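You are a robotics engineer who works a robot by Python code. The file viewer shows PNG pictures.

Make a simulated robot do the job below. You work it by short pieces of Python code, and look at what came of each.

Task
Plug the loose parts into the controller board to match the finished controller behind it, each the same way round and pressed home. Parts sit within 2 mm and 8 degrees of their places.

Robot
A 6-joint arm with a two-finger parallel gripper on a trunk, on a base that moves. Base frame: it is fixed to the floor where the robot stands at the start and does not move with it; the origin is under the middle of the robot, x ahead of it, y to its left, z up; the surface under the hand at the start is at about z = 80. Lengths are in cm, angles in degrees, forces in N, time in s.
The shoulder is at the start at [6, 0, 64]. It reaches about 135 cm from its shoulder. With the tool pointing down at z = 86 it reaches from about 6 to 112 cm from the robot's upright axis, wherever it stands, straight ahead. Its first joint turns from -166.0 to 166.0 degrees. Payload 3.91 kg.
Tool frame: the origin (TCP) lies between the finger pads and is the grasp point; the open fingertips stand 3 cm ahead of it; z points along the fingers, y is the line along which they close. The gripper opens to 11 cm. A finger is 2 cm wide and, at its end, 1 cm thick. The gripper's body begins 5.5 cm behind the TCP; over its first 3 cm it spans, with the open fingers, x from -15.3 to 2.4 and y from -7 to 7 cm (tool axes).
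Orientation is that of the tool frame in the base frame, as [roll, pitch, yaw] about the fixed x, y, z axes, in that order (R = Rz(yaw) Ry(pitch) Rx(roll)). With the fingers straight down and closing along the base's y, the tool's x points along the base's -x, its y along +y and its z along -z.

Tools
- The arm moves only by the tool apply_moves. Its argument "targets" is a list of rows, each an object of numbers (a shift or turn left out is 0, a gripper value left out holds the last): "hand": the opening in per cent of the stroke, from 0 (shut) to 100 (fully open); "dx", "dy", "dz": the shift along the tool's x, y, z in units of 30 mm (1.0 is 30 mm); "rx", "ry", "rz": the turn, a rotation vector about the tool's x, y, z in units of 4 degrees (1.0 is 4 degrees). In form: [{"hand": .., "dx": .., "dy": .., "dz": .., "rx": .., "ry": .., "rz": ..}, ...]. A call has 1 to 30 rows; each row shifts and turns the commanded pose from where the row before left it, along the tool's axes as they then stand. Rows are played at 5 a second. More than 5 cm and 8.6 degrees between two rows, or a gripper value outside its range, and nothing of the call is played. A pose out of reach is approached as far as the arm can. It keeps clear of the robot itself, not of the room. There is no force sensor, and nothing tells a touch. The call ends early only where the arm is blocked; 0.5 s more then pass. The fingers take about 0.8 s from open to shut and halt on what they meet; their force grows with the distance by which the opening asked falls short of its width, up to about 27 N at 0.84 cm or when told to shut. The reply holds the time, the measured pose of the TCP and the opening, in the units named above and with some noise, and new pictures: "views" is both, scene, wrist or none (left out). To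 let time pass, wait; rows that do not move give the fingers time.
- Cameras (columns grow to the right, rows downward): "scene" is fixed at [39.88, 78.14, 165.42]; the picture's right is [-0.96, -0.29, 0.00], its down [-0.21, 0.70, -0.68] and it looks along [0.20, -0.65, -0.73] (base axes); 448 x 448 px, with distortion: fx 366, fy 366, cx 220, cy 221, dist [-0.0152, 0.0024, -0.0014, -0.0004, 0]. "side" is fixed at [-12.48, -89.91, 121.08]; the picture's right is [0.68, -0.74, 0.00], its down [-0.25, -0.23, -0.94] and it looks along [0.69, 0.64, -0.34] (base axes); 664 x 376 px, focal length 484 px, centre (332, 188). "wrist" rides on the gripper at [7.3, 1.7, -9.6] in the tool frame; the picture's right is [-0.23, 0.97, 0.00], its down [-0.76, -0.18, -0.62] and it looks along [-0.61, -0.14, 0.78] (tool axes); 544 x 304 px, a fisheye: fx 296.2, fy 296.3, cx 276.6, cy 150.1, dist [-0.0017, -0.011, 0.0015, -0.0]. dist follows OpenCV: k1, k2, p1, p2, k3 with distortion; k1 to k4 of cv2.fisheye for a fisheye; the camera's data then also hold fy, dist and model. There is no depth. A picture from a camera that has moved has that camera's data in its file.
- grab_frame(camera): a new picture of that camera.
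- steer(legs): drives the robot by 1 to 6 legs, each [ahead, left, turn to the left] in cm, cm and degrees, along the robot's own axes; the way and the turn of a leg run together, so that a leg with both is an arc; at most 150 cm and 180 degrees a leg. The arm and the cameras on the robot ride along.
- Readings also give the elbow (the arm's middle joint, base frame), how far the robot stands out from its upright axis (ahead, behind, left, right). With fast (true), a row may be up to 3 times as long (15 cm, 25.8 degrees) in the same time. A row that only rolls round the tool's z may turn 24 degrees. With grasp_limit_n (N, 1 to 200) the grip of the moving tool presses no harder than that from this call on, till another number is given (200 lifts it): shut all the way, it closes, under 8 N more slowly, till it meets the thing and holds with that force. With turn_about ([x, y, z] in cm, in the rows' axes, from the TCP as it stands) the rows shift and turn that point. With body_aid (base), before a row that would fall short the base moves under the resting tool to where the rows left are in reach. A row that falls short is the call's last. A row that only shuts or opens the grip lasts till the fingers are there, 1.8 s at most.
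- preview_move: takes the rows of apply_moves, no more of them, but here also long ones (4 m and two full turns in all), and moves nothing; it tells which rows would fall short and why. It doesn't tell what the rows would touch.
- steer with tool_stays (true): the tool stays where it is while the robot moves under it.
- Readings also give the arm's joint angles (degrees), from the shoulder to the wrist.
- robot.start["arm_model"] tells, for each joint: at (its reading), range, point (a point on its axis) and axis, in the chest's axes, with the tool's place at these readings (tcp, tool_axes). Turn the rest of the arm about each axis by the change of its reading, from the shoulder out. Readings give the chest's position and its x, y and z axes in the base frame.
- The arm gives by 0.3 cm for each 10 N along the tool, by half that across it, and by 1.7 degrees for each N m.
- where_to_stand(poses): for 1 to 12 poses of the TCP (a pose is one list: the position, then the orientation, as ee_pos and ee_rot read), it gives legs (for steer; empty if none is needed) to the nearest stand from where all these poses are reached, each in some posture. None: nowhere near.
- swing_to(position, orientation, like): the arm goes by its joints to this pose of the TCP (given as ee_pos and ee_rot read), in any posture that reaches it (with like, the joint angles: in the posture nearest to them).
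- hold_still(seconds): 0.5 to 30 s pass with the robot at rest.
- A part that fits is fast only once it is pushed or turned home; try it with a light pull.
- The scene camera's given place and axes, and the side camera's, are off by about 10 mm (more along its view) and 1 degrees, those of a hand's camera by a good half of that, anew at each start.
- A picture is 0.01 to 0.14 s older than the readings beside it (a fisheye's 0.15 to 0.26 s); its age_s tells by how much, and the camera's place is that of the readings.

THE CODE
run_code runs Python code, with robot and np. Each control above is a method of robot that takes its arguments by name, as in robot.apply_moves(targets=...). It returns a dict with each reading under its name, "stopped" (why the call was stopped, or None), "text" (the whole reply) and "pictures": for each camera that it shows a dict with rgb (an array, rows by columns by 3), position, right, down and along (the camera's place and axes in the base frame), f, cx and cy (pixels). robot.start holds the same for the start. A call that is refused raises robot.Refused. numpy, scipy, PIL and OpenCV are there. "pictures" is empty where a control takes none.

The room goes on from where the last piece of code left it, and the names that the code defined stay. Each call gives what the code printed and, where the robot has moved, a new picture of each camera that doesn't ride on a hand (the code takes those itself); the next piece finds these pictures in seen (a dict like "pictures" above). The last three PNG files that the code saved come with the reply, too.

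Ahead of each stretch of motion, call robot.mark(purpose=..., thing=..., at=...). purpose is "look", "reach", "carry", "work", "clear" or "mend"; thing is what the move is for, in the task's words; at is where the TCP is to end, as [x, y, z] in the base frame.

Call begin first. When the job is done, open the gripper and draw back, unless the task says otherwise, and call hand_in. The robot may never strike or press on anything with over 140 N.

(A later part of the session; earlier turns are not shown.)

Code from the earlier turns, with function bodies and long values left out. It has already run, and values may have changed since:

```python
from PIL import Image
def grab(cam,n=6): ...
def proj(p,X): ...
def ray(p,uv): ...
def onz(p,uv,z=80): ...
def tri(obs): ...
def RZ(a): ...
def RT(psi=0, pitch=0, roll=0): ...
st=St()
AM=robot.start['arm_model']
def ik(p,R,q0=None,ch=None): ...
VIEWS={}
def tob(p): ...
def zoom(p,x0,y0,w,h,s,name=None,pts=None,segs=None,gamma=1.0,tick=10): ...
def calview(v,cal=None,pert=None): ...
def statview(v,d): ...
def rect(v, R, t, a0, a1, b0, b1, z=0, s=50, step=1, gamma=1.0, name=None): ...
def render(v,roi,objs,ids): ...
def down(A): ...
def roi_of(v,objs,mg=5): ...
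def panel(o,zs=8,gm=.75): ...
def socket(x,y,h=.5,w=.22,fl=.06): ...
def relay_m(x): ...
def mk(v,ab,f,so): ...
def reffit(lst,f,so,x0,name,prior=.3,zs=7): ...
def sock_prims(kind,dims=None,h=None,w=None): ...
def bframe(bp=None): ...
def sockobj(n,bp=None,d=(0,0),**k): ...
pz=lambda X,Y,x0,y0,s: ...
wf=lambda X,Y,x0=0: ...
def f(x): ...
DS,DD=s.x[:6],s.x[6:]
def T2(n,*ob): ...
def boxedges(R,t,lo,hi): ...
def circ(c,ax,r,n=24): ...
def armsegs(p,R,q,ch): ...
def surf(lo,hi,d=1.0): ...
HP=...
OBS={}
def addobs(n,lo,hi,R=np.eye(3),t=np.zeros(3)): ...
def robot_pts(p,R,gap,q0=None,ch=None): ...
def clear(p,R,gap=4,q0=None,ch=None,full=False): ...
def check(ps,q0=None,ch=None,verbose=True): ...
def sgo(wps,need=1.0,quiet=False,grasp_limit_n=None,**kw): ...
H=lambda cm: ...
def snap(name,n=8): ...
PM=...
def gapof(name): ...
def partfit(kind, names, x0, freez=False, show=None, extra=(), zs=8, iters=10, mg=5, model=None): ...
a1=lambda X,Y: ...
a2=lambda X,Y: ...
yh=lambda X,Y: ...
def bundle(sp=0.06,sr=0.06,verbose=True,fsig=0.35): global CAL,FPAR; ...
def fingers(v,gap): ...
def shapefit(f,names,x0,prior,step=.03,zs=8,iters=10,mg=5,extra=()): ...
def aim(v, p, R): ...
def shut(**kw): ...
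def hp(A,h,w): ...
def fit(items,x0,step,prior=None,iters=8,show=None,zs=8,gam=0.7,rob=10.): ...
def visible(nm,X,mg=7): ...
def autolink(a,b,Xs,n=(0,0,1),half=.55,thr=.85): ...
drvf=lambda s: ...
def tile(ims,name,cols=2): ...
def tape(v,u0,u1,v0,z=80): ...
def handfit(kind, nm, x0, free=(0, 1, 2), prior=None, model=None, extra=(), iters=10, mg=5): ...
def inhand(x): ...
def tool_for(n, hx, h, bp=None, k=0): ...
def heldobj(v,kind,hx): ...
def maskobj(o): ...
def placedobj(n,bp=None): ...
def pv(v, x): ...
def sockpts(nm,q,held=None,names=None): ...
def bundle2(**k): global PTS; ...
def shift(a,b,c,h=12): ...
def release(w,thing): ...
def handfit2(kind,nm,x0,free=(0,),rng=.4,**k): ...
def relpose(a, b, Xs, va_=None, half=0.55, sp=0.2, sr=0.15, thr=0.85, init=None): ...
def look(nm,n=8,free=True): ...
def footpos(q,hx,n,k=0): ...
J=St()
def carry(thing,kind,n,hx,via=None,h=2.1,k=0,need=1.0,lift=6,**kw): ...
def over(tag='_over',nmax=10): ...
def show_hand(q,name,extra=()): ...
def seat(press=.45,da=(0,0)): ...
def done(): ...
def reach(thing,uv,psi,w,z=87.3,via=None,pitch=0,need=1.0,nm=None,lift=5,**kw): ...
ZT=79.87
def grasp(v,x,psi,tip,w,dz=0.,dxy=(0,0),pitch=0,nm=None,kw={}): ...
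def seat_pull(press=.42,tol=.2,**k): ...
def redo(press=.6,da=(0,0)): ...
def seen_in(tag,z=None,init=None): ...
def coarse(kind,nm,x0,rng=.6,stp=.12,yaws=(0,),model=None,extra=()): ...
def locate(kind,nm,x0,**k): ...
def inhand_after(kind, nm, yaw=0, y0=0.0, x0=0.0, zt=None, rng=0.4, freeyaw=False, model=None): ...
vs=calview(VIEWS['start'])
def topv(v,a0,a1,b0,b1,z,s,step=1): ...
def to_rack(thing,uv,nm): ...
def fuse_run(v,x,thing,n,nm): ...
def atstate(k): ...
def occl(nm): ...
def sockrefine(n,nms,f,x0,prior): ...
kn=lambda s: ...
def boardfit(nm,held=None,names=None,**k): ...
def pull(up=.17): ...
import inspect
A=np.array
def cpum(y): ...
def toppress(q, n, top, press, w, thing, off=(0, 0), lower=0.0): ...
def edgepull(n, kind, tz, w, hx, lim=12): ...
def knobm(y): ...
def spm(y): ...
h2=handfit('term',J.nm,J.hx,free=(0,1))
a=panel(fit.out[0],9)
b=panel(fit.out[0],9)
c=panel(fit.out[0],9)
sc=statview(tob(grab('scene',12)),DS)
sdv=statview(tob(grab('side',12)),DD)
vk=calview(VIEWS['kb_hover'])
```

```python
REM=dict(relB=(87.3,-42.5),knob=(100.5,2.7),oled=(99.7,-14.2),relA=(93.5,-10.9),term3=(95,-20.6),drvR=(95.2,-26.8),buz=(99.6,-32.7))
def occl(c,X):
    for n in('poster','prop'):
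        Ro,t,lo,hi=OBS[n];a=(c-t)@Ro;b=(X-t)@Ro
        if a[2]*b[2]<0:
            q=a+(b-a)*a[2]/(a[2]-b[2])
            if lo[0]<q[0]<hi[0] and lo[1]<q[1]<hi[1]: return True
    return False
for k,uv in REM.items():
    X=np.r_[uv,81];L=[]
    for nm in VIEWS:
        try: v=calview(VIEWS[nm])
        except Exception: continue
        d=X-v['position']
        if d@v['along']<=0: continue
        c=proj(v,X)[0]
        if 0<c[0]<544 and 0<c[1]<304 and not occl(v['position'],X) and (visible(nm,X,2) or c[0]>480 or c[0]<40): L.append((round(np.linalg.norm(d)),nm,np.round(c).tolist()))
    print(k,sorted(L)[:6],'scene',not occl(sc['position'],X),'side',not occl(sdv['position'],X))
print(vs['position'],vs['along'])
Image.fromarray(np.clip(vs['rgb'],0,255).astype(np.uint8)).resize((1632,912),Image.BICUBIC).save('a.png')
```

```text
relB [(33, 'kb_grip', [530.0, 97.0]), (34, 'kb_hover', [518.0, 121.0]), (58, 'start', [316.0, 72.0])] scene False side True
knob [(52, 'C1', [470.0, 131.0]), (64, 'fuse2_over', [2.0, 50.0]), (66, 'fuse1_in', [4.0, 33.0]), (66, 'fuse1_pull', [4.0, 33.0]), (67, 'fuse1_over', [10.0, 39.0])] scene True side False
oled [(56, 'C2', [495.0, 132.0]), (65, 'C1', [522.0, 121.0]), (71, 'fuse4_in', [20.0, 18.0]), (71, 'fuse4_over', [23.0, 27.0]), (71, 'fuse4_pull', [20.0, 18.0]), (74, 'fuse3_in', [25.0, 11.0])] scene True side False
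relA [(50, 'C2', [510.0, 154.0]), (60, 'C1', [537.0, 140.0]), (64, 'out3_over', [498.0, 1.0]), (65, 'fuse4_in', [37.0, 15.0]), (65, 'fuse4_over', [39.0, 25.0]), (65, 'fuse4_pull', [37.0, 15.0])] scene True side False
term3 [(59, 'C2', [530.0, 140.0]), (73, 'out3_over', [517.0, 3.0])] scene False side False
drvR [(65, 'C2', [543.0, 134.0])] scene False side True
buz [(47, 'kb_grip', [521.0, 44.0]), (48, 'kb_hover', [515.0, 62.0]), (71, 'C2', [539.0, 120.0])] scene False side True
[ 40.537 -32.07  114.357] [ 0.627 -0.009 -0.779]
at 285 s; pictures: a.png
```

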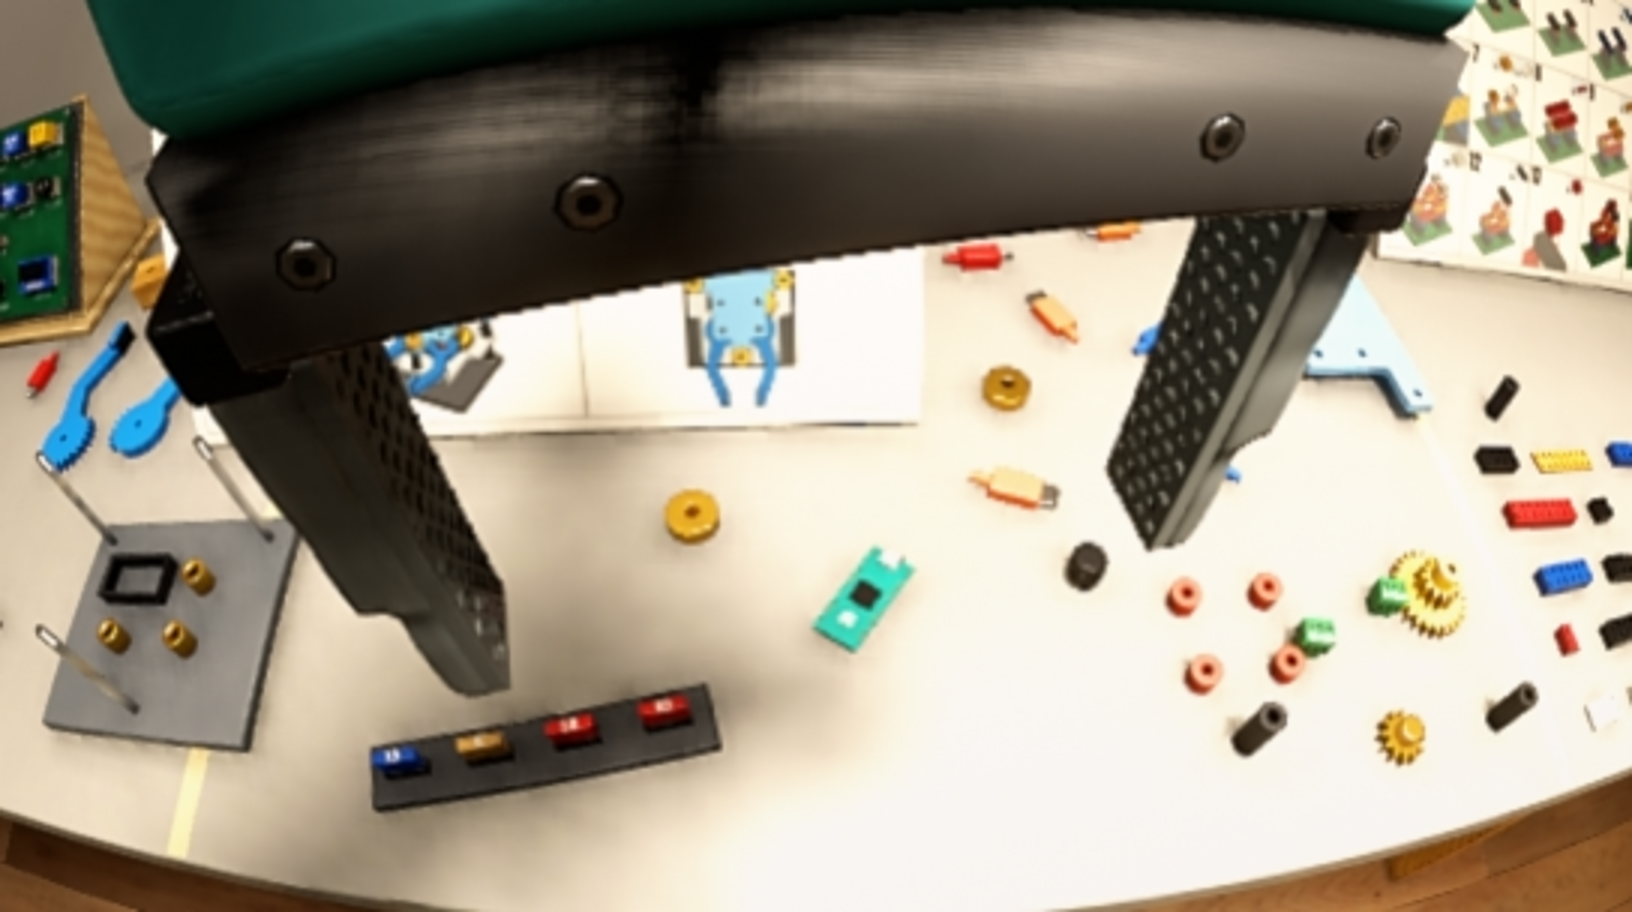

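```python
v2=calview(VIEWS['C2']);print(v2['position'])
tile([zoom(v2,470,105,74,70,13,gamma=.6),rect(sc,np.eye(3),np.zeros(3),90,104,-19,-6,z=81,s=65,step=2,gamma=.6)],'a.png')
out=[]
for nm,kind,uv,yaws in (('kb_hover','rel',REM['relB'],range(0,180,15)),('C2','rel',REM['relA'],range(0,180,15)),('C2','term',REM['term3'],range(0,360,20)),('C2','disp',REM['oled'],range(0,360,20)),('kb_hover','buz',REM['buz'],range(0,180,20))):
    v=calview(VIEWS[nm]);R_=[]
    x0=coarse(kind,nm,A([*uv,0,ZT]),rng=.9,stp=.3,yaws=(0,60,120))
    for y in yaws:
        fn=lambda x:(v,[(RZ(y),A([x[0],x[1],ZT]),PM[kind],'p')])
        roi=roi_of(v,[(RZ(0),A([x0[0],x0[1],ZT]),PM[kind],'p')],4)
        xx=fit([(fn,roi)],x0[:2],.06,prior=1,iters=4);R_.append((round(fit.rms,2),y,np.round(xx,2).tolist(),fit.out[0]))
    R_.sort(key=lambda r:r[0]);print(kind,nm,[r[:3] for r in R_[:4]]);out+=panel(R_[0][3],12)
tile(out,'b.png',cols=4)
```

```text
[ 73.224  30.046 102.498]
rel kb_hover [(np.float64(6.18), 90, [87.82, -42.19]), (np.float64(6.71), 0, [87.65, -42.4]), (np.float64(6.72), 15, [87.72, -42.23]), (np.float64(6.93), 105, [87.8, -42.23])]
rel C2 [(np.float64(5.11), 45, [93.46, -11.12]), (np.float64(5.6), 120, [93.41, -10.99]), (np.float64(5.69), 135, [93.5, -10.89]), (np.float64(5.79), 30, [93.35, -11.16])]
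term C2 [(np.float64(5.18), 40, [94.89, -20.74]), (np.float64(5.32), 220, [94.93, -20.8]), (np.float64(5.74), 300, [94.88, -20.56]), (np.float64(5.76), 120, [94.88, -20.57])]
disp C2 [(np.float64(5.96), 340, [99.66, -14.5]), (np.float64(6.84), 160, [99.75, -14.54]), (np.float64(7.17), 320, [99.73, -14.49]), (np.float64(7.24), 140, [99.77, -14.55])]
buz kb_hover [(np.float64(5.17), 20, [99.8, -32.53]), (np.float64(5.18), 40, [99.8, -32.52]), (np.float64(5.21), 100, [99.78, -32.54]), (np.float64(5.21), 140, [99.81, -32.52])]
at 285 s; pictures: a.png, b.png
```

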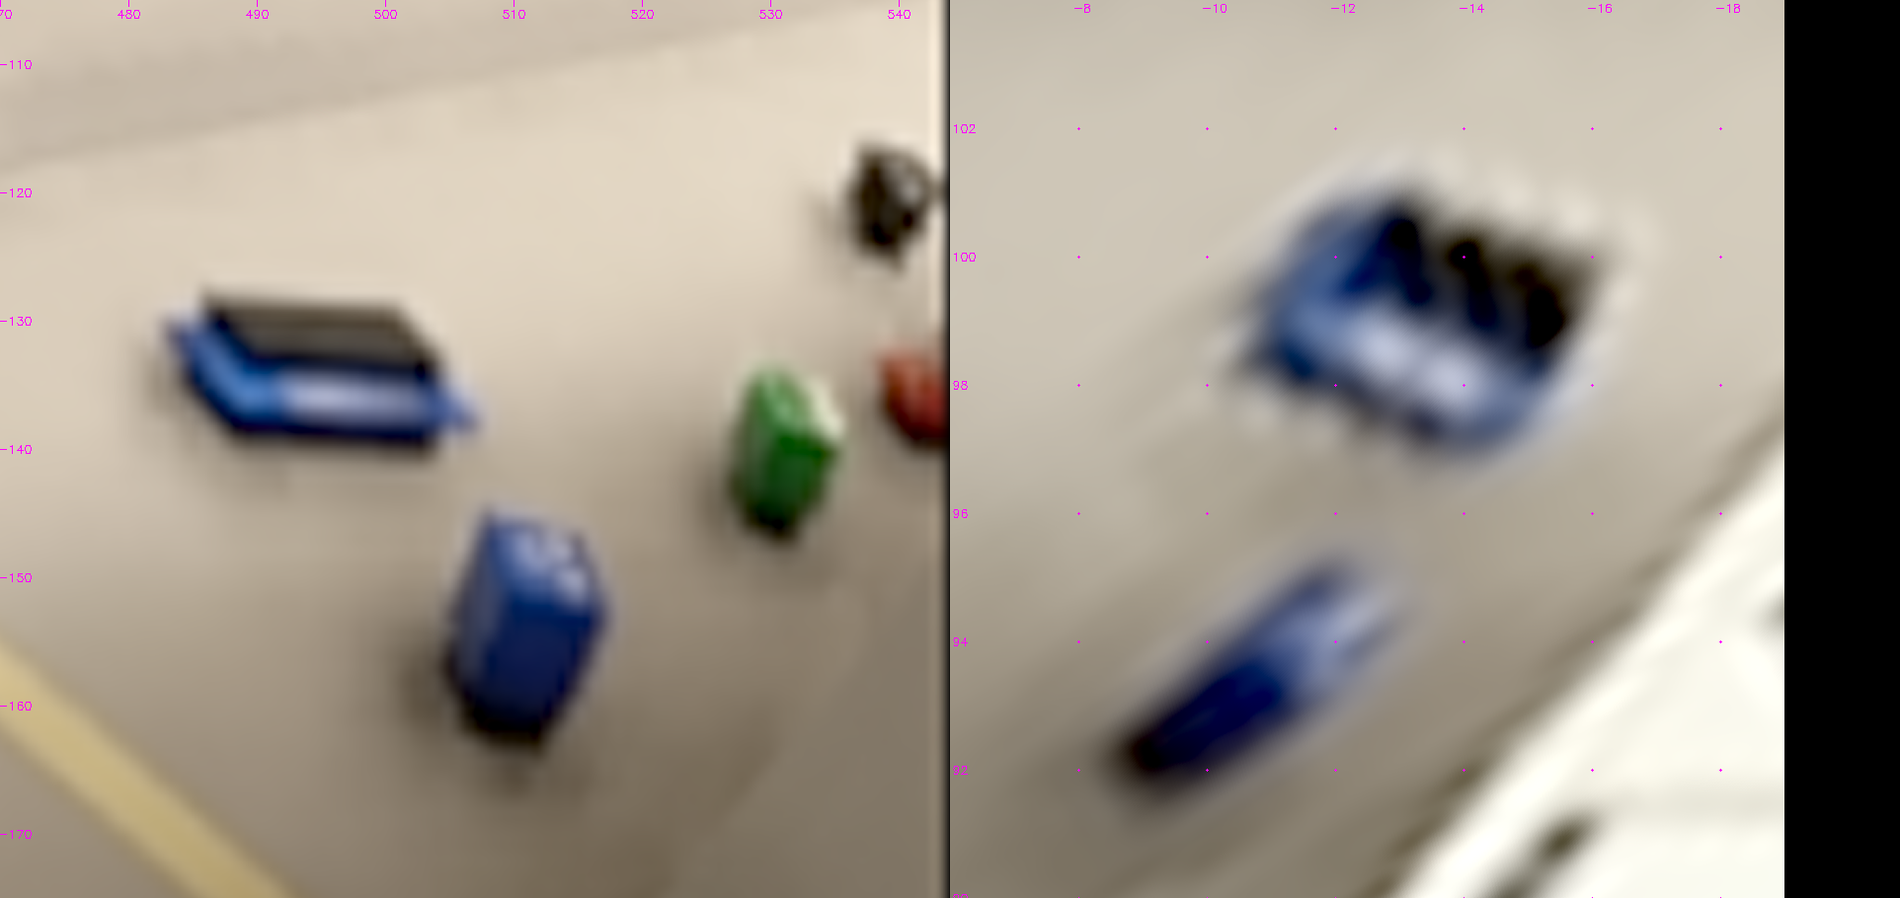

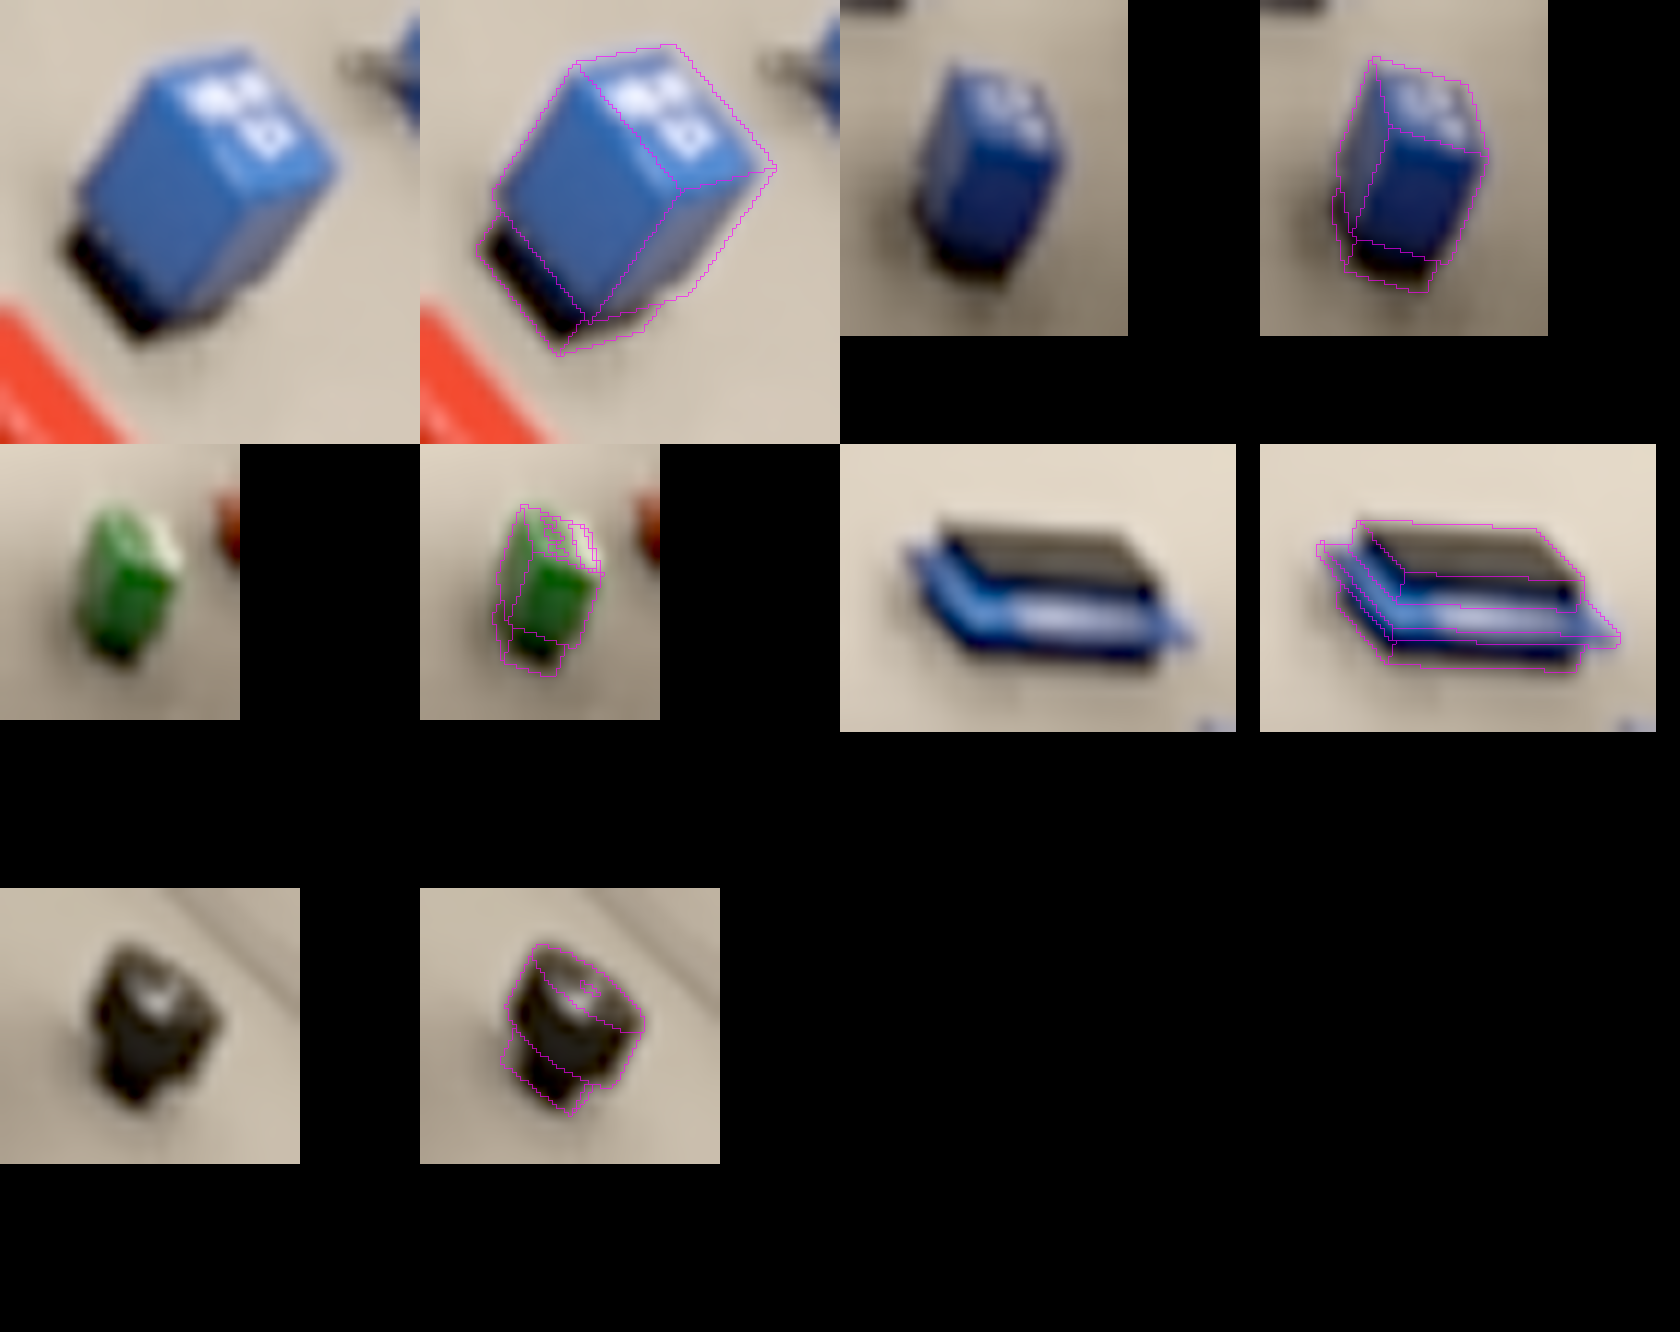

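```python
def boxsegs(v,n):
    Ro,t,lo,hi=OBS[n];S=[]
    for ax in range(3):
        o=[i for i in range(3) if i!=ax]
        for a in (0,1):
            for b in (0,1):
                P=np.zeros((12,3));P[:,ax]=np.linspace(lo[ax],hi[ax],12);P[:,o[0]]=(lo,hi)[a][o[0]];P[:,o[1]]=(lo,hi)[b][o[1]];P=P@Ro.T+t
                P=P[(P-v['position'])@v['along']>5]
                if len(P)>1: S.append(proj(v,P))
    return S
def robsegs(v):
    q,e,G=robot_pts(st.p,st.R,1.2);S=[]
    for k in('fore','fore2','upper'):
        P,r=G[k];d=P[-1]-P[0];n=np.cross(P-v['position'],d);n/=np.linalg.norm(n,axis=1)[:,None]
        S+=[(proj(v,P+s*r*n),(255,255,0)) for s in(-1,1)]
    return S,proj(v,np.vstack([G[k][0] for k in('wrist',)]))
wall=lambda v:[proj(v,np.c_[np.full(40,106.4),np.linspace(-100,60,40),np.full(40,80)]),proj(v,np.c_[np.full(40,46.3),np.linspace(-70,80,40),np.full(40,80)])]
S,pt=robsegs(sdv);zoom(sdv,0,0,664,376,2.8,'a.png',segs=sum([boxsegs(sdv,n) for n in('poster','prop','shelf','bracket')],[])+wall(sdv)+S,gamma=.6,tick=50)
S,pt=robsegs(sc);zoom(sc,0,0,448,448,3.4,'b.png',segs=sum([boxsegs(sc,n) for n in('poster','prop','shelf','bracket','model','modelstand','poster2')],[])+wall(sc)+S,gamma=.6,tick=50)
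```

```text
at 285 s; pictures: a.png, b.png
```

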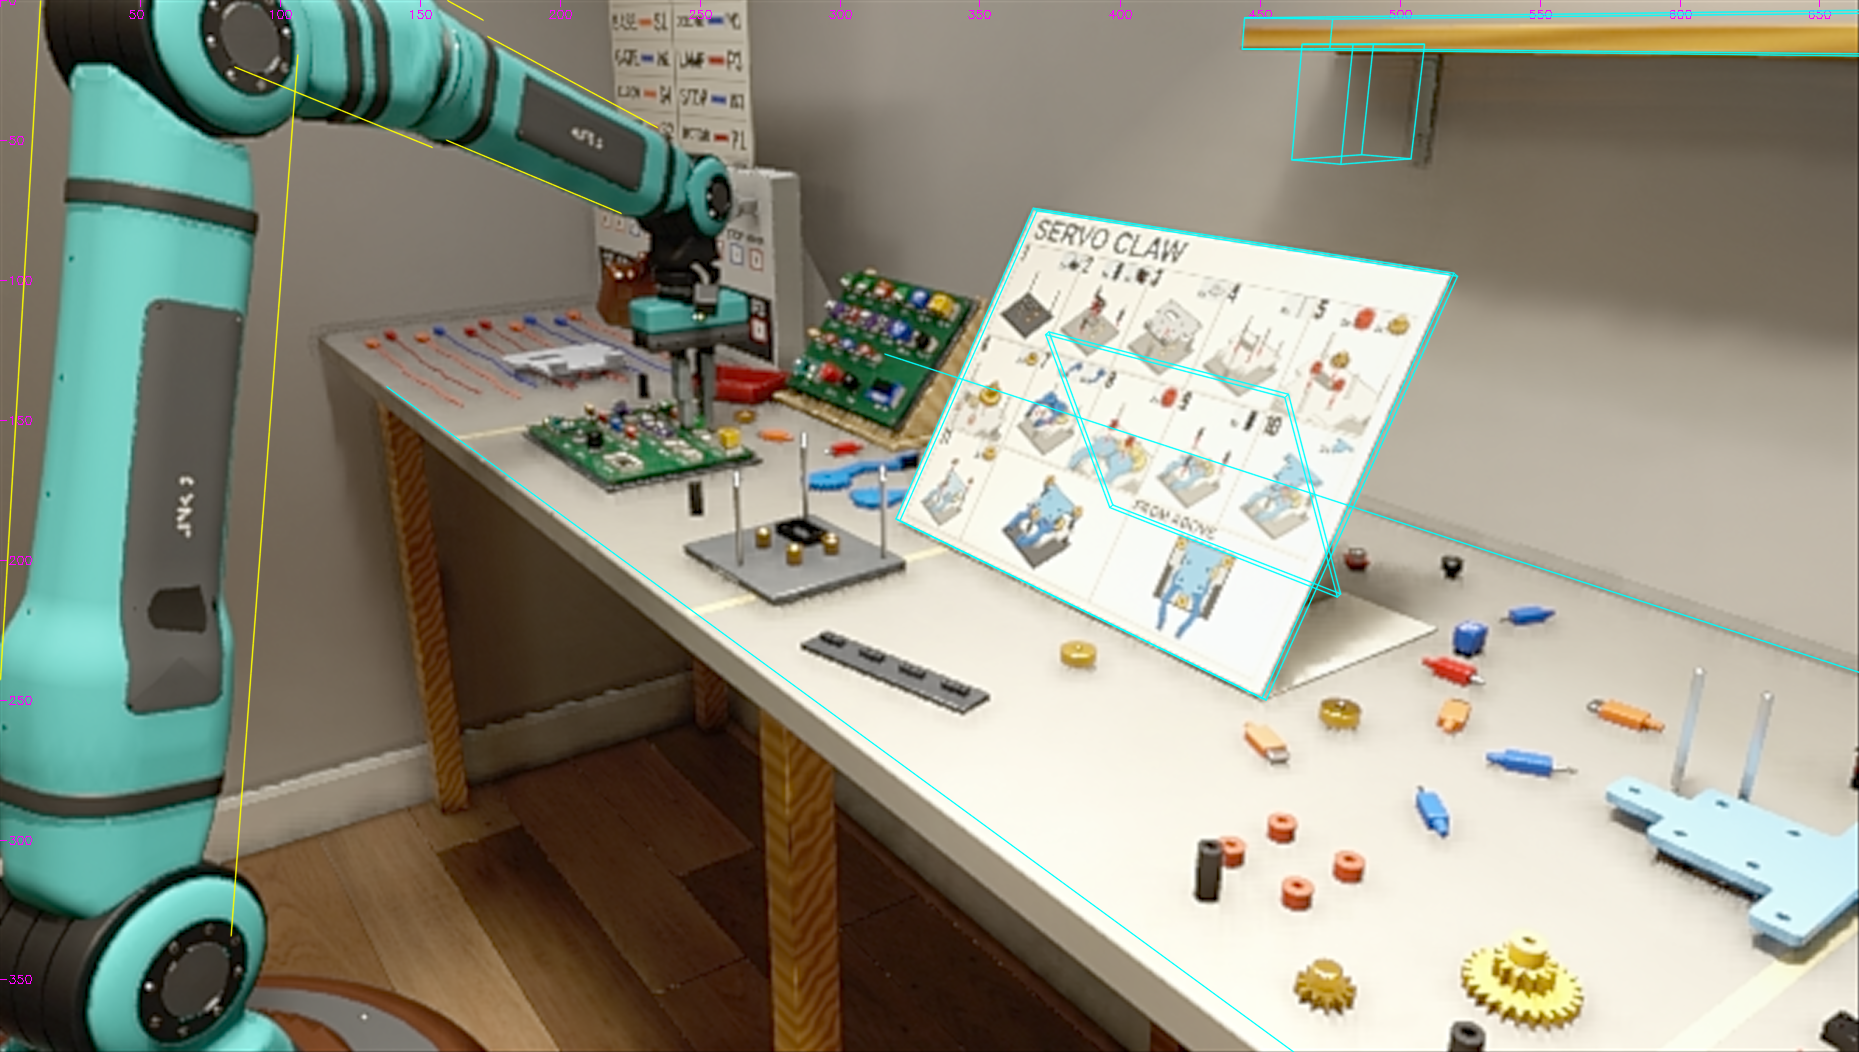

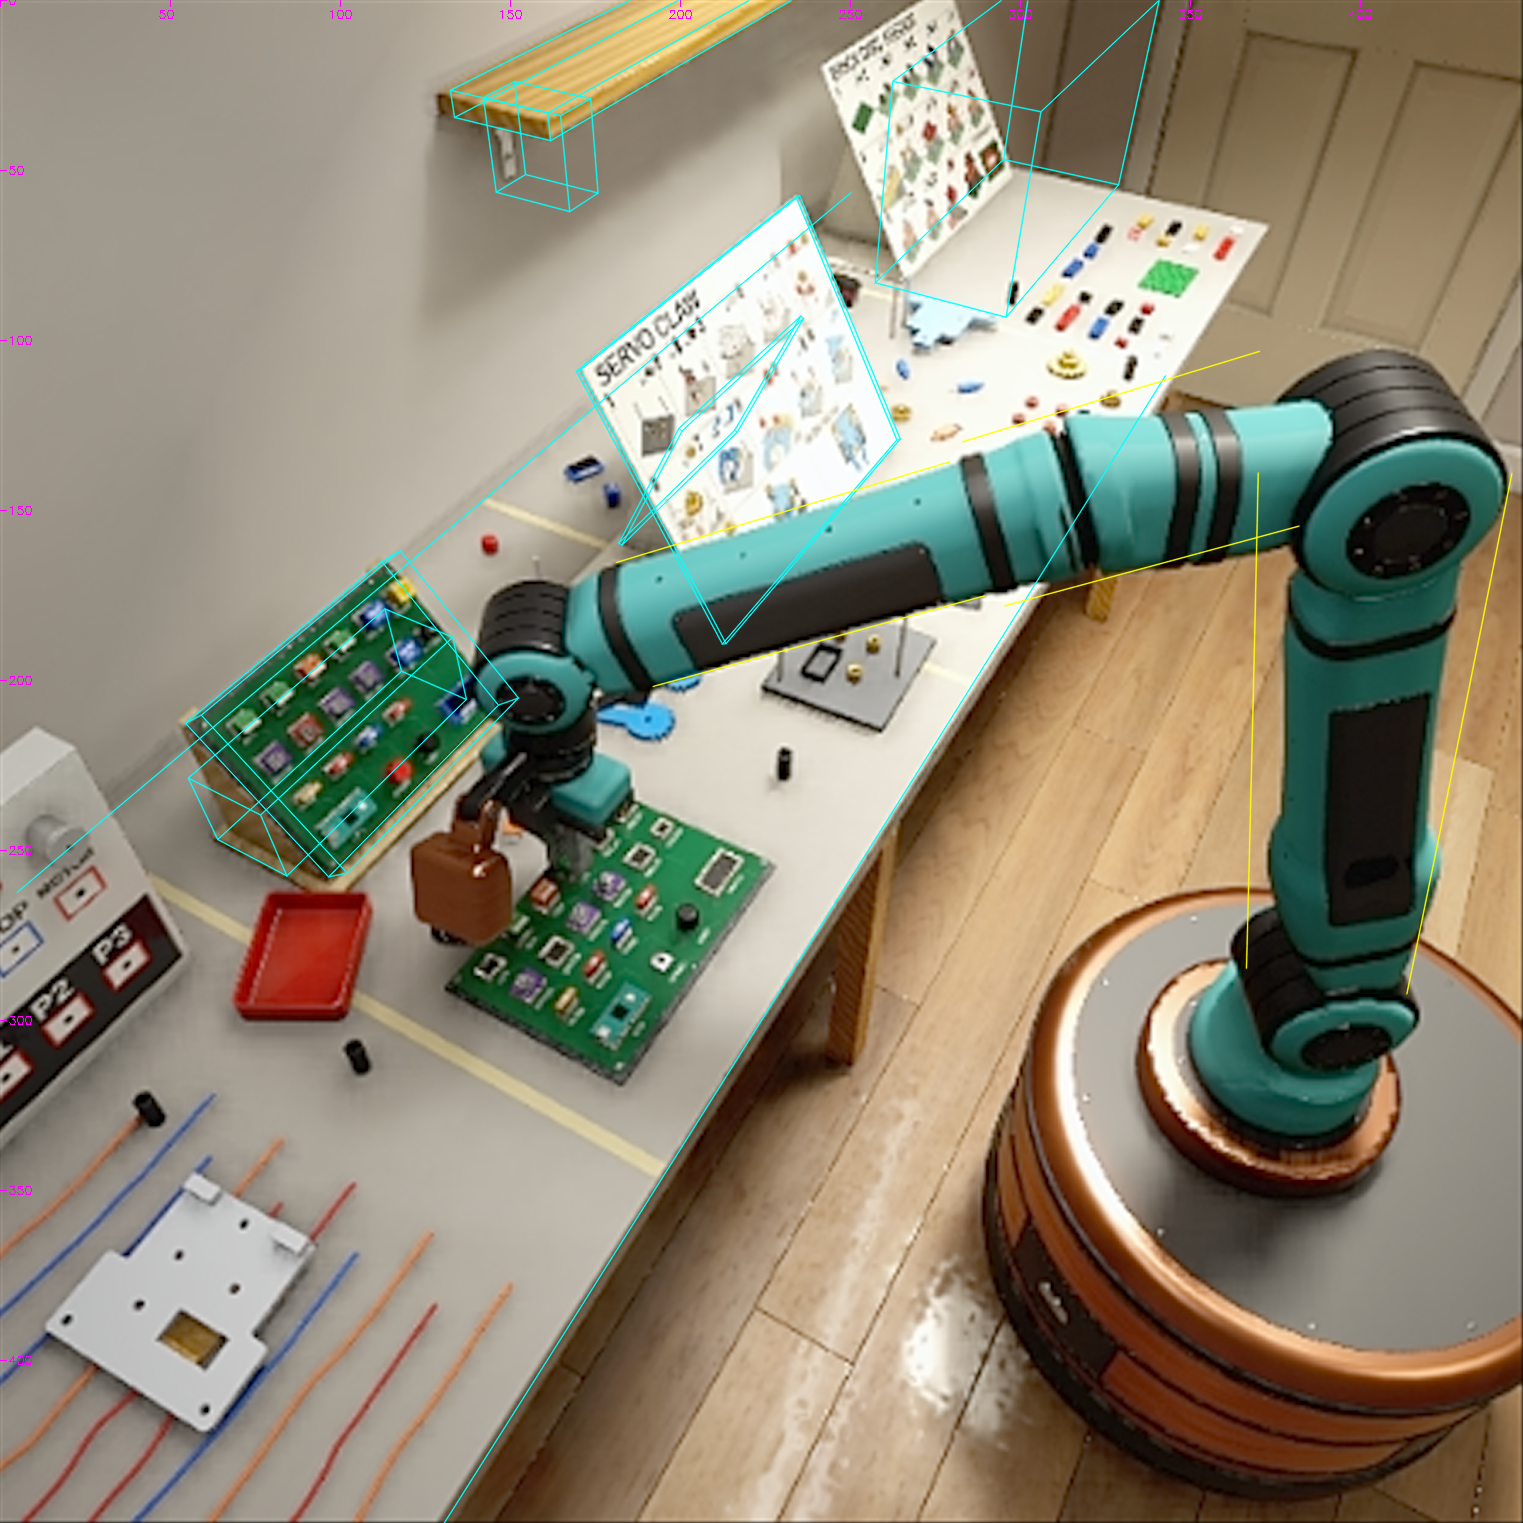

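```python
tile([zoom(sc,118,15,55,45,16,gamma=.7),zoom(sdv,465,5,60,60,12,gamma=.6)],'a.png')
print('legs',onz(sc,A([[244,311],[251,313],[323,182]]),0),onz(sdv,A([[157,289],[166,288],[254,259]]),0))
for px in([272,256],[283,262],[297,273],[411,366]):
    d=ray(sdv,A([px]))[0];print(px,[np.round(sdv['position']+d*(u-sdv['position'][0])/d[0],1) for u in(48,51)])
print('edge',onz(sdv,A([[248,219],[445,374],[162,157]]),79.9),onz(sc,A([[194,345],[131,447],[373,67]]),79.9))
```

```text
legs [[  56.203   -2.058    0.   ]
 [  52.656   -2.774    0.   ]
 [  52.988 -116.892    0.   ]] [[ 53.502 114.937   0.   ]
 [ 57.18  113.394   0.   ]
 [103.44  115.178   0.   ]]
[272, 256] [array([ 48. , -11.6,  73.6]), array([51. , -5.8, 70.2])]
[283, 262] [array([ 48. , -16.1,  74.3]), array([ 51. , -10.7,  70.9])]
[297, 273] [array([ 48. , -21.4,  74.3]), array([ 51. , -16.3,  70.9])]
[411, 366] [array([ 48. , -52.1,  73.8]), array([ 51. , -49.3,  70.4])]
edge [[ 46.319  -4.77   79.9  ]
 [ 44.956 -60.505  79.9  ]
 [ 45.921  52.16   79.9  ]] [[  46.629   54.244   79.9  ]
 [  46.329   78.697   79.9  ]
 [  44.798 -121.576   79.9  ]]
at 285 s; pictures: a.png
```

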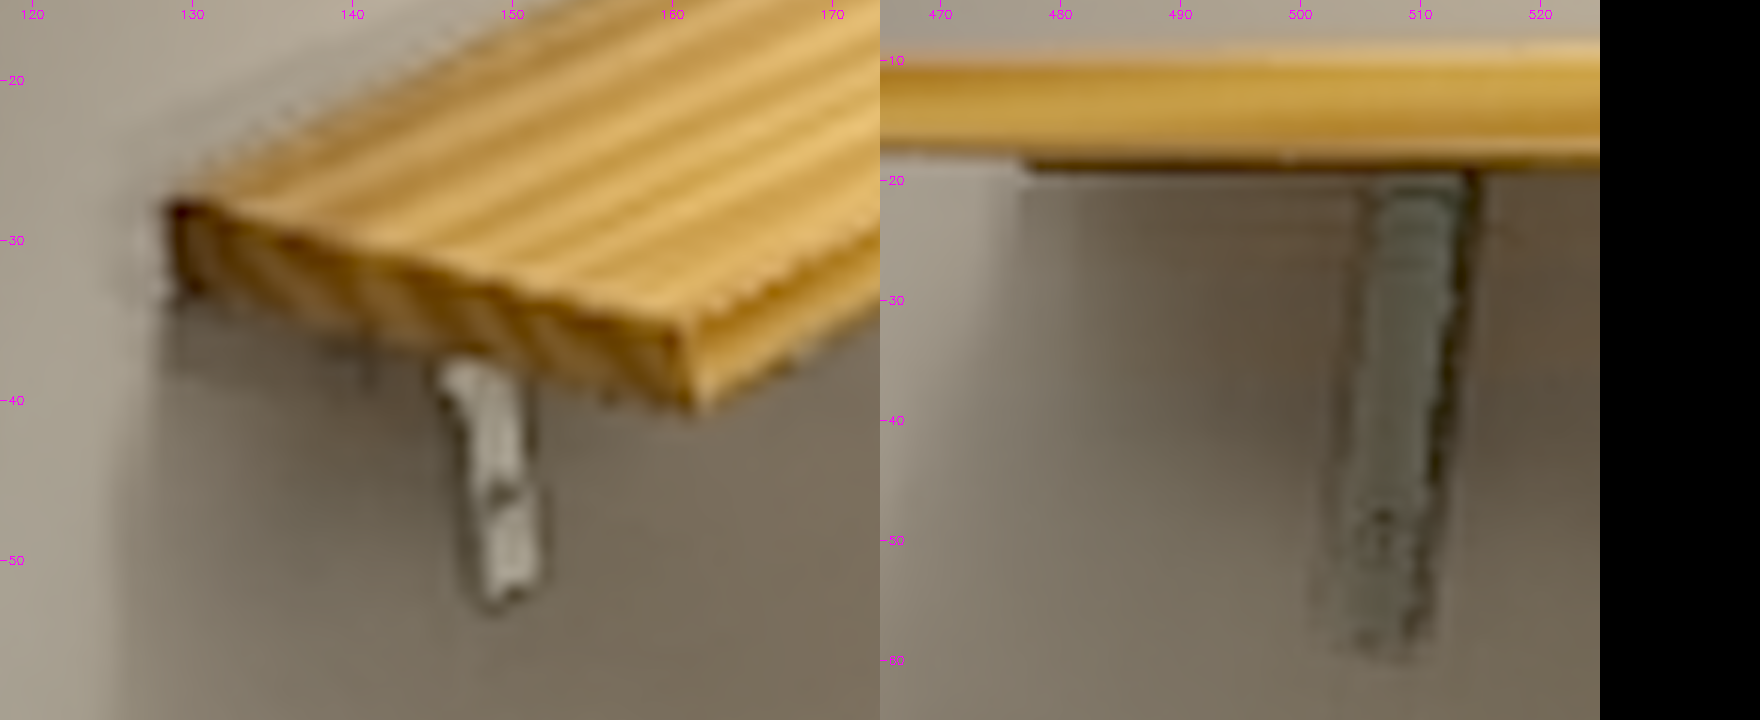

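```python
print(tri([(sc,(149.3,45.7)),(sdv,(507,48.5))]),tri([(sc,(150,52.3)),(sdv,(506.5,59.5))]),tri([(sc,(161.3,40.5)),(sdv,(444,17))]))
print(onz(sc,A([[128.7,33.6]]),119.7))
import time
t=time.time();r=clear(st.p,st.R,2);print(time.time()-t)
q,e,pts=ik(st.p,st.R);print(np.array(pts),st.p+st.R@[0,0,-20.5])
```

```text
(array([108.573, -18.506, 112.727]), [array([0., 0.]), array([ 0., -0.])]) (array([108.744, -18.645, 110.292]), [array([0.1, 0.3]), array([ 0.2, -0.3])]) (array([ 96.169,  -9.523, 119.726]), [array([0.1, 0.2]), array([ 0.1, -0.2])])
[[108.572  -9.053 119.7  ]]
0.07768988609313965
[[  5.941   1.382  48.91 ]
 [  5.965   1.421  63.91 ]
 [  9.119   3.243  81.323]
 [ 20.421   9.723 120.994]
 [ 36.091  18.612 119.177]
 [ 66.408  35.792 106.109]
 [ 66.464  35.792  99.109]] [ 66.404  35.786 106.108]
at 285 s; pictures: none, as the robot has not moved
```

```python
addobs('wall',(108.3,-200,0),(130,200,250));addobs('shelf',(96,-100,119.6),(109,-9.3,122));addobs('bracket',(107.8,-20,109.8),(109,-17,120))
addobs('table',(45.5,-125,76),(107,120,79.9));addobs('base_plate',(70.3,-38.9,79),(88.8,3.7,80.2))
for i,vv in enumerate((-5,115,-117)): addobs('leg%d'%i,(52,vv-4,0),(57.5,vv+4,77))
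PP=dict(relB=(87.7,-42.3,2.3),knob=(100.5,2.7,1.7),oled=(99.66,-14.5,1.4),relA=(93.46,-11.1,2.3),term3=(94.9,-20.7,1.9),drvR=(95.2,-26.8,1.7),buz=(99.8,-32.5,1.5))
q_,e_,pts=ik(st.p,st.R);S0=pts[1].copy();L1=np.linalg.norm(pts[3]-pts[1]);L2=np.linalg.norm(pts[5]-pts[3])
d1=(pts[5]-pts[3])/L2;d2=(pts[5]-pts[4])/np.linalg.norm(pts[5]-pts[4]);DL=np.arcsin(d1[2])-np.arcsin(d2[2]);print(L1,L2,np.degrees(DL))
HPs={k:P[::max(1,len(P)//250)] for k,P in HP.items()}
def fastclear(p,R,S,gap=3,obs=('poster','prop','wall','shelf','table','model','modelstand','pin3','block','poster2','pin4','pin5'),full=False):
    W=p-20.5*R[:,2];h=W-S;Rh=np.hypot(*h[:2]);D=np.linalg.norm(h)
    if D>L1+L2-2.5: return (-(D-L1-L2+2.5)-3,'reach','') if not full else []
    e=np.r_[h[:2]/Rh,0];Z=A([0,0,1.]);el=np.arctan2(h[2],Rh)+np.arccos((L1**2+D**2-L2**2)/(2*L1*D));E=S+L1*(np.cos(el)*e+np.sin(el)*Z)
    a2=np.arcsin((W-E)[2]/L2)-DL;d=np.cos(a2)*e+np.sin(a2)*Z
    if d@R[:,2]<np.cos(np.radians(110)): return (-3-(np.cos(np.radians(110))-d@R[:,2])*10,'j6','') if not full else []
    G={k:(P@R.T+p,0) for k,P in HPs.items()}
    G['fore']=(W-np.arange(6,31,1.)[:,None]*d,4.35);G['fore2']=(W-np.arange(31,50,1.5)[:,None]*d,5.3)
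    ax=np.cross(d,R[:,2]);ax/=np.linalg.norm(ax)+1e-9
    G['wrist']=(np.vstack([circ(W+s_*ax,ax,r) for s_,r in((-4.7,3.3),(-3.5,3.9),(0,3.9),(3.5,3.9),(4.7,3.3))]),0)
    G['upper']=(S+np.linspace(0,1,30)[:,None]*(E-S),7.)
    ks=list(G);P=np.vstack([G[k][0] for k in ks]);r=np.concatenate([np.full(len(G[k][0]),G[k][1]) for k in ks]);ii=np.concatenate([np.full(len(G[k][0]),i) for i,k in enumerate(ks)]);res=[]
    for n in obs:
        Ro,t,lo,hi=OBS[n];L=(P-t)@Ro;Dd=np.maximum(lo-L,L-hi);ds=np.linalg.norm(np.maximum(Dd,0),axis=1)+np.minimum(Dd.max(1),0)-r;j=ds.argmin();res.append((round(float(ds[j]),2),ks[ii[j]],n))
    res.sort();return res if full else res[0]
def gpose(uv,psi,pitch,tip=1.0):
    R=RT(psi,pitch);c=A([uv[0],uv[1],ZT+tip+np.sin(np.radians(abs(pitch)))]);return c-R@[0,0,3],R
def beststand(p,R,side,phis=range(10,56,4),Rhs=(88,93,97,100,103)):
    W=p-20.5*R[:,2];best=((-99,),None)
    for ph in phis:
        for Rh in Rhs:
            S=A([W[0]-Rh*np.cos(np.radians(ph)),W[1]+side*Rh*np.sin(np.radians(ph)),63.9]);c=fastclear(p,R,S)
            if c[0]>best[0][0]: best=(c,np.round(S[:2]))
    return best
t=time.time();fastclear(*gpose((95,-20),-90,30),A([20,50,63.9]));print(time.time()-t)
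for k,side,psis in(('knob',1,(-90,)),('oled',1,(-112,)),('relA',1,(-135,-125,-115)),('relB',-1,(95,))):
    for psi in psis:
        for pitch in(0,10,20,30,35,40,45):
            p,R=gpose(PP[k],psi,pitch);print(k,psi,pitch,beststand(p,R,side),'here',fastclear(p,R,S0))
```

```text
59.46855696431996 54.91737910082081 4.829986554703342
0.007740497589111328
knob -90 0 ((1.6, 'fore', 'poster'), array([ 8., 48.])) here (-3.73, 'fore', 'poster')
knob -90 10 ((1.6, 'rail', 'wall'), array([15., 28.])) here (-2.09, 'fore', 'poster')
knob -90 20 ((1.6, 'rail', 'wall'), array([14., 26.])) here (1.14, 'fore', 'poster')
knob -90 30 ((1.6, 'rail', 'wall'), array([14., 30.])) here (1.6, 'rail', 'wall')
knob -90 35 ((1.6, 'rail', 'wall'), array([14., 31.])) here (1.6, 'rail', 'wall')
knob -90 40 ((1.6, 'rail', 'wall'), array([14., 33.])) here (1.6, 'rail', 'wall')
knob -90 45 ((0.86, 'fore', 'model'), array([14., 35.])) here (1.6, 'rail', 'wall')
oled -112 0 ((-1.84, 'fore', 'poster'), array([30., 40.])) here (-4.02, 'fore', 'poster')
oled -112 10 ((-1.73, 'fore', 'poster'), array([28., 38.])) here (-4.14, 'fore', 'poster')
oled -112 20 ((-1.78, 'fore', 'poster'), array([30., 42.])) here (-4.43, 'fore', 'poster')
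oled -112 30 ((-0.77, 'wrist', 'wall'), array([15., 48.])) here (-4.48, 'fore', 'poster')
oled -112 35 ((-0.98, 'fore', 'poster'), array([26., 37.])) here (-4.56, 'fore', 'poster')
oled -112 40 ((-1.21, 'wrist', 'wall'), array([24., 32.])) here (-4.54, 'fore', 'poster')
oled -112 45 ((-1.52, 'wrist', 'wall'), array([22., 28.])) here (-4.43, 'fore', 'poster')
relA -135 0 ((-3.35, 'fore', 'poster'), array([32., 52.])) here (-4.05, 'fore', 'poster')
relA -135 10 ((-2.75, 'fore', 'poster'), array([31., 51.])) here (-3.92, 'fore', 'poster')
relA -135 20 ((-1.74, 'upper', 'table'), array([25., 61.])) here (-4.45, 'fore', 'poster')
relA -135 30 ((0.13, 'upper', 'table'), array([16., 55.])) here (-4.18, 'fore', 'poster')
relA -135 35 ((0.42, 'wrist', 'wall'), array([16., 48.])) here (-4.49, 'fore', 'poster')
relA -135 40 ((-0.29, 'wrist', 'wall'), array([25., 38.])) here (-4.41, 'fore', 'poster')
relA -135 45 ((-1.05, 'wrist', 'wall'), array([17., 29.])) here (np.float64(-3.217362698535208), 'j6', '')
relA -125 0 ((-3.35, 'fore', 'poster'), array([32., 52.])) here (-4.05, 'fore', 'poster')
relA -125 10 ((-2.93, 'fore', 'poster'), array([30., 51.])) here (-4.05, 'fore', 'poster')
relA -125 20 ((-1.68, 'fore', 'poster'), array([24., 62.])) here (-4.51, 'fore', 'poster')
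relA -125 30 ((0.5, 'fore', 'poster'), array([15., 56.])) here (-4.46, 'fore', 'poster')
relA -125 35 ((1.65, 'upper', 'table'), array([21., 54.])) here (-4.34, 'fore', 'poster')
relA -125 40 ((1.56, 'wrist', 'wall'), array([22., 48.])) here (-4.33, 'fore', 'poster')
relA -125 45 ((1.22, 'wrist', 'wall'), array([21., 35.])) here (-4.46, 'fore', 'poster')
relA -115 0 ((-3.35, 'fore', 'poster'), array([32., 52.])) here (-4.05, 'fore', 'poster')
relA -115 10 ((-3.09, 'fore', 'poster'), array([30., 51.])) here (-4.05, 'fore', 'poster')
relA -115 20 ((-1.55, 'fore', 'poster'), array([20., 65.])) here (-4.52, 'fore', 'poster')
relA -115 30 ((1.01, 'fore', 'poster'), array([20., 61.])) here (-4.49, 'fore', 'poster')
relA -115 35 ((1.95, 'fore', 'poster'), array([16., 57.])) here (-4.34, 'fore', 'poster')
relA -115 40 ((3.07, 'fore', 'poster'), array([11., 54.])) here (-4.15, 'fore', 'poster')
relA -115 45 ((3.23, 'cam', 'table'), array([13., 46.])) here (-4.28, 'fore', 'poster')
relB 95 0 ((-0.18, 'brown', 'prop'), array([  1., -58.])) here (-2.34, 'fore', 'poster')
relB 95 10 ((1.07, 'brown', 'prop'), array([  1., -62.])) here (0.19, 'fore', 'poster')
relB 95 20 ((1.89, 'brown', 'poster'), array([  2., -66.])) here (1.89, 'brown', 'poster')
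relB 95 30 ((1.41, 'brown', 'poster'), array([  2., -69.])) here (1.41, 'brown', 'poster')
relB 95 35 ((1.28, 'brown', 'poster'), array([  2., -71.])) here (1.28, 'brown', 'poster')
relB 95 40 ((1.67, 'brown', 'poster'), array([  2., -73.])) here (1.67, 'brown', 'poster')
relB 95 45 ((2.39, 'brown', 'poster'), array([  2., -74.])) here (np.float64(-3.4545494538720067), 'j6', '')
at 285 s; pictures: none, as the robot has not moved
```

```python
src=inspect.getsource(fastclear).replace("G['upper']=(S+np.linspace(0,1,30)[:,None]*(E-S),7.)","G['upper']=(S+np.linspace(0,.42,10)[:,None]*(E-S),7.);G['upper2']=(S+np.linspace(.42,1,24)[:,None]*(E-S),5.6)")
exec(src)
src=inspect.getsource(robot_pts).replace("G['upper']=(pts[1]+np.linspace(0,1,30)[:,None]*(pts[3]-pts[1]),7.)","G['upper']=(pts[1]+np.linspace(0,.42,10)[:,None]*(pts[3]-pts[1]),7.);G['upper2']=(pts[1]+np.linspace(.42,1,24)[:,None]*(pts[3]-pts[1]),5.6)")
exec(src)
from scipy.optimize import minimize
def optgrasp(k,psi,side,pr=(0,48),p0=35,tip=1.0):
    def f(x):
        p,R=gpose(PP[k],psi,np.clip(x[0],*pr),tip);W=p-20.5*R[:,2];S=A([W[0]-x[2]*np.cos(np.radians(x[1])),W[1]+side*x[2]*np.sin(np.radians(x[1])),63.9]);f.S=S
        f.c=fastclear(p,R,S,full=True)
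        if not f.c: return 9-fastclear(p,R,S)[0]
        d=A([c[0] for c in f.c]);return np.log(np.exp(-4*d).sum())/4
    s=minimize(f,[p0,36,98],method='Nelder-Mead',options=dict(initial_simplex=A([p0,36,98])+np.vstack([np.zeros(3),np.diag([6,4,-4])]),maxfev=90,xatol=.3,fatol=.03))
    f(s.x);return 'pitch %.0f phi %.0f Rh %.0f'%(np.clip(s.x[0],*pr),*s.x[1:]),np.round(f.S[:2]),f.c[:3]
for k,side,psis in(('oled',1,(-112,-105,-100,-95,-90)),('relA',1,(-135,-130,-125,-120)),('term3',1,(-105,-95)),('term3',-1,(130,125,120,115,110)),('drvR',-1,(135,125,110,90,75,60)),('buz',-1,(100,90,80,70))):
    for psi in psis: print(k,psi,*optgrasp(k,psi,side))
```

```text
oled -112 pitch 26 phi 36 Rh 100 [23. 54.] [(-0.48, 'wrist', 'wall'), (-0.18, 'fore', 'poster'), (-0.07, 'upper2', 'table')]
oled -105 pitch 31 phi 35 Rh 99 [22. 55.] [(0.45, 'wrist', 'wall'), (0.81, 'fore', 'poster'), (1.05, 'upper2', 'table')]
oled -100 pitch 35 phi 35 Rh 101 [19. 56.] [(1.11, 'teal', 'wall'), (1.7, 'fore', 'poster'), (1.74, 'upper2', 'table')]
oled -95 pitch 40 phi 34 Rh 100 [18. 57.] [(1.77, 'rail', 'wall'), (2.58, 'fore', 'poster'), (2.88, 'upper2', 'table')]
oled -90 pitch 44 phi 35 Rh 100 [18. 59.] [(2.44, 'rail', 'wall'), (3.44, 'upper2', 'table'), (3.52, 'fore', 'poster')]
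relA -135 pitch 32 phi 36 Rh 100 [21. 56.] [(0.81, 'cam', 'wall'), (1.08, 'fore', 'poster'), (1.15, 'upper2', 'table')]
relA -130 pitch 33 phi 35 Rh 100 [20. 56.] [(1.5, 'wrist', 'wall'), (1.65, 'fore', 'poster'), (1.88, 'upper2', 'table')]
relA -125 pitch 35 phi 35 Rh 99 [20. 57.] [(2.12, 'wrist', 'wall'), (2.23, 'fore', 'poster'), (2.47, 'upper2', 'table')]
relA -120 pitch 38 phi 34 Rh 97 [20. 56.] [(2.77, 'wrist', 'wall'), (2.94, 'fore', 'poster'), (3.24, 'upper2', 'table')]
term3 -105 pitch 48 phi 39 Rh 102 [21. 61.] [(0.55, 'fore', 'poster'), (0.67, 'upper2', 'table'), (4.03, 'wrist', 'wall')]
term3 -95 pitch 48 phi 43 Rh 103 [21. 67.] [(0.22, 'fore', 'poster'), (0.49, 'upper2', 'table'), (3.22, 'rail', 'prop')]
term3 130 pitch 34 phi 36 Rh 101 [ 21. -90.] [(0.01, 'wrist', 'wall'), (0.1, 'fore', 'poster'), (0.26, 'upper2', 'table')]
term3 125 pitch 35 phi 35 Rh 100 [ 21. -90.] [(0.61, 'wrist', 'wall'), (0.64, 'fore', 'poster'), (0.94, 'upper2', 'table')]
term3 120 pitch 38 phi 35 Rh 99 [ 21. -90.] [(1.24, 'wrist', 'wall'), (1.39, 'fore', 'poster'), (1.6, 'upper2', 'table')]
term3 115 pitch 42 phi 34 Rh 99 [ 20. -91.] [(2.0, 'wrist', 'wall'), (2.3, 'fore', 'poster'), (2.48, 'upper2', 'table')]
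term3 110 pitch 45 phi 34 Rh 98 [ 19. -92.] [(3.0, 'wrist', 'wall'), (3.18, 'fore', 'poster'), (3.18, 'upper2', 'table')]
drvR 135 pitch 24 phi 36 Rh 100 [ 21. -92.] [(1.15, 'fore', 'poster'), (1.18, 'wrist', 'wall'), (1.41, 'upper2', 'table')]
drvR 125 pitch 26 phi 35 Rh 99 [ 20. -93.] [(1.98, 'wrist', 'wall'), (2.08, 'fore', 'poster'), (2.36, 'upper2', 'table')]
drvR 110 pitch 34 phi 34 Rh 96 [ 20. -93.] [(3.72, 'wrist', 'wall'), (4.06, 'fore', 'poster'), (4.36, 'upper2', 'table')]
drvR 90 pitch 39 phi 37 Rh 102 [  14. -103.] [(4.12, 'rail', 'prop'), (4.78, 'cam', 'table'), (4.91, 'fore', 'poster')]
drvR 75 pitch 44 phi 42 Rh 105 [  13. -113.] [(2.24, 'rail', 'prop'), (3.44, 'cam', 'table'), (3.81, 'wrist', 'poster')]
drvR 60 pitch 46 phi 41 Rh 105 [   8. -110.] [(0.52, 'rail', 'prop'), (0.6, 'wrist', 'poster'), (3.07, 'cam', 'table')]
buz 100 pitch 10 phi 36 Rh 99 [ 20. -94.] [(1.79, 'rail', 'wall'), (2.34, 'fore', 'poster'), (2.62, 'upper2', 'table')]
buz 90 pitch 31 phi 24 Rh 88 [ 19. -80.] [(2.3, 'rail', 'wall'), (6.64, 'cam', 'table'), (6.79, 'fore', 'poster')]
buz 80 pitch 43 phi 25 Rh 92 [ 13. -87.] [(3.15, 'rail', 'wall'), (3.78, 'cam', 'table'), (7.05, 'fore2', 'poster2')]
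buz 70 pitch 41 phi 30 Rh 92 [ 14. -93.] [(4.07, 'brown', 'wall'), (4.24, 'cam', 'table'), (6.06, 'fore2', 'poster2')]
at 285 s; pictures: none, as the robot has not moved
```

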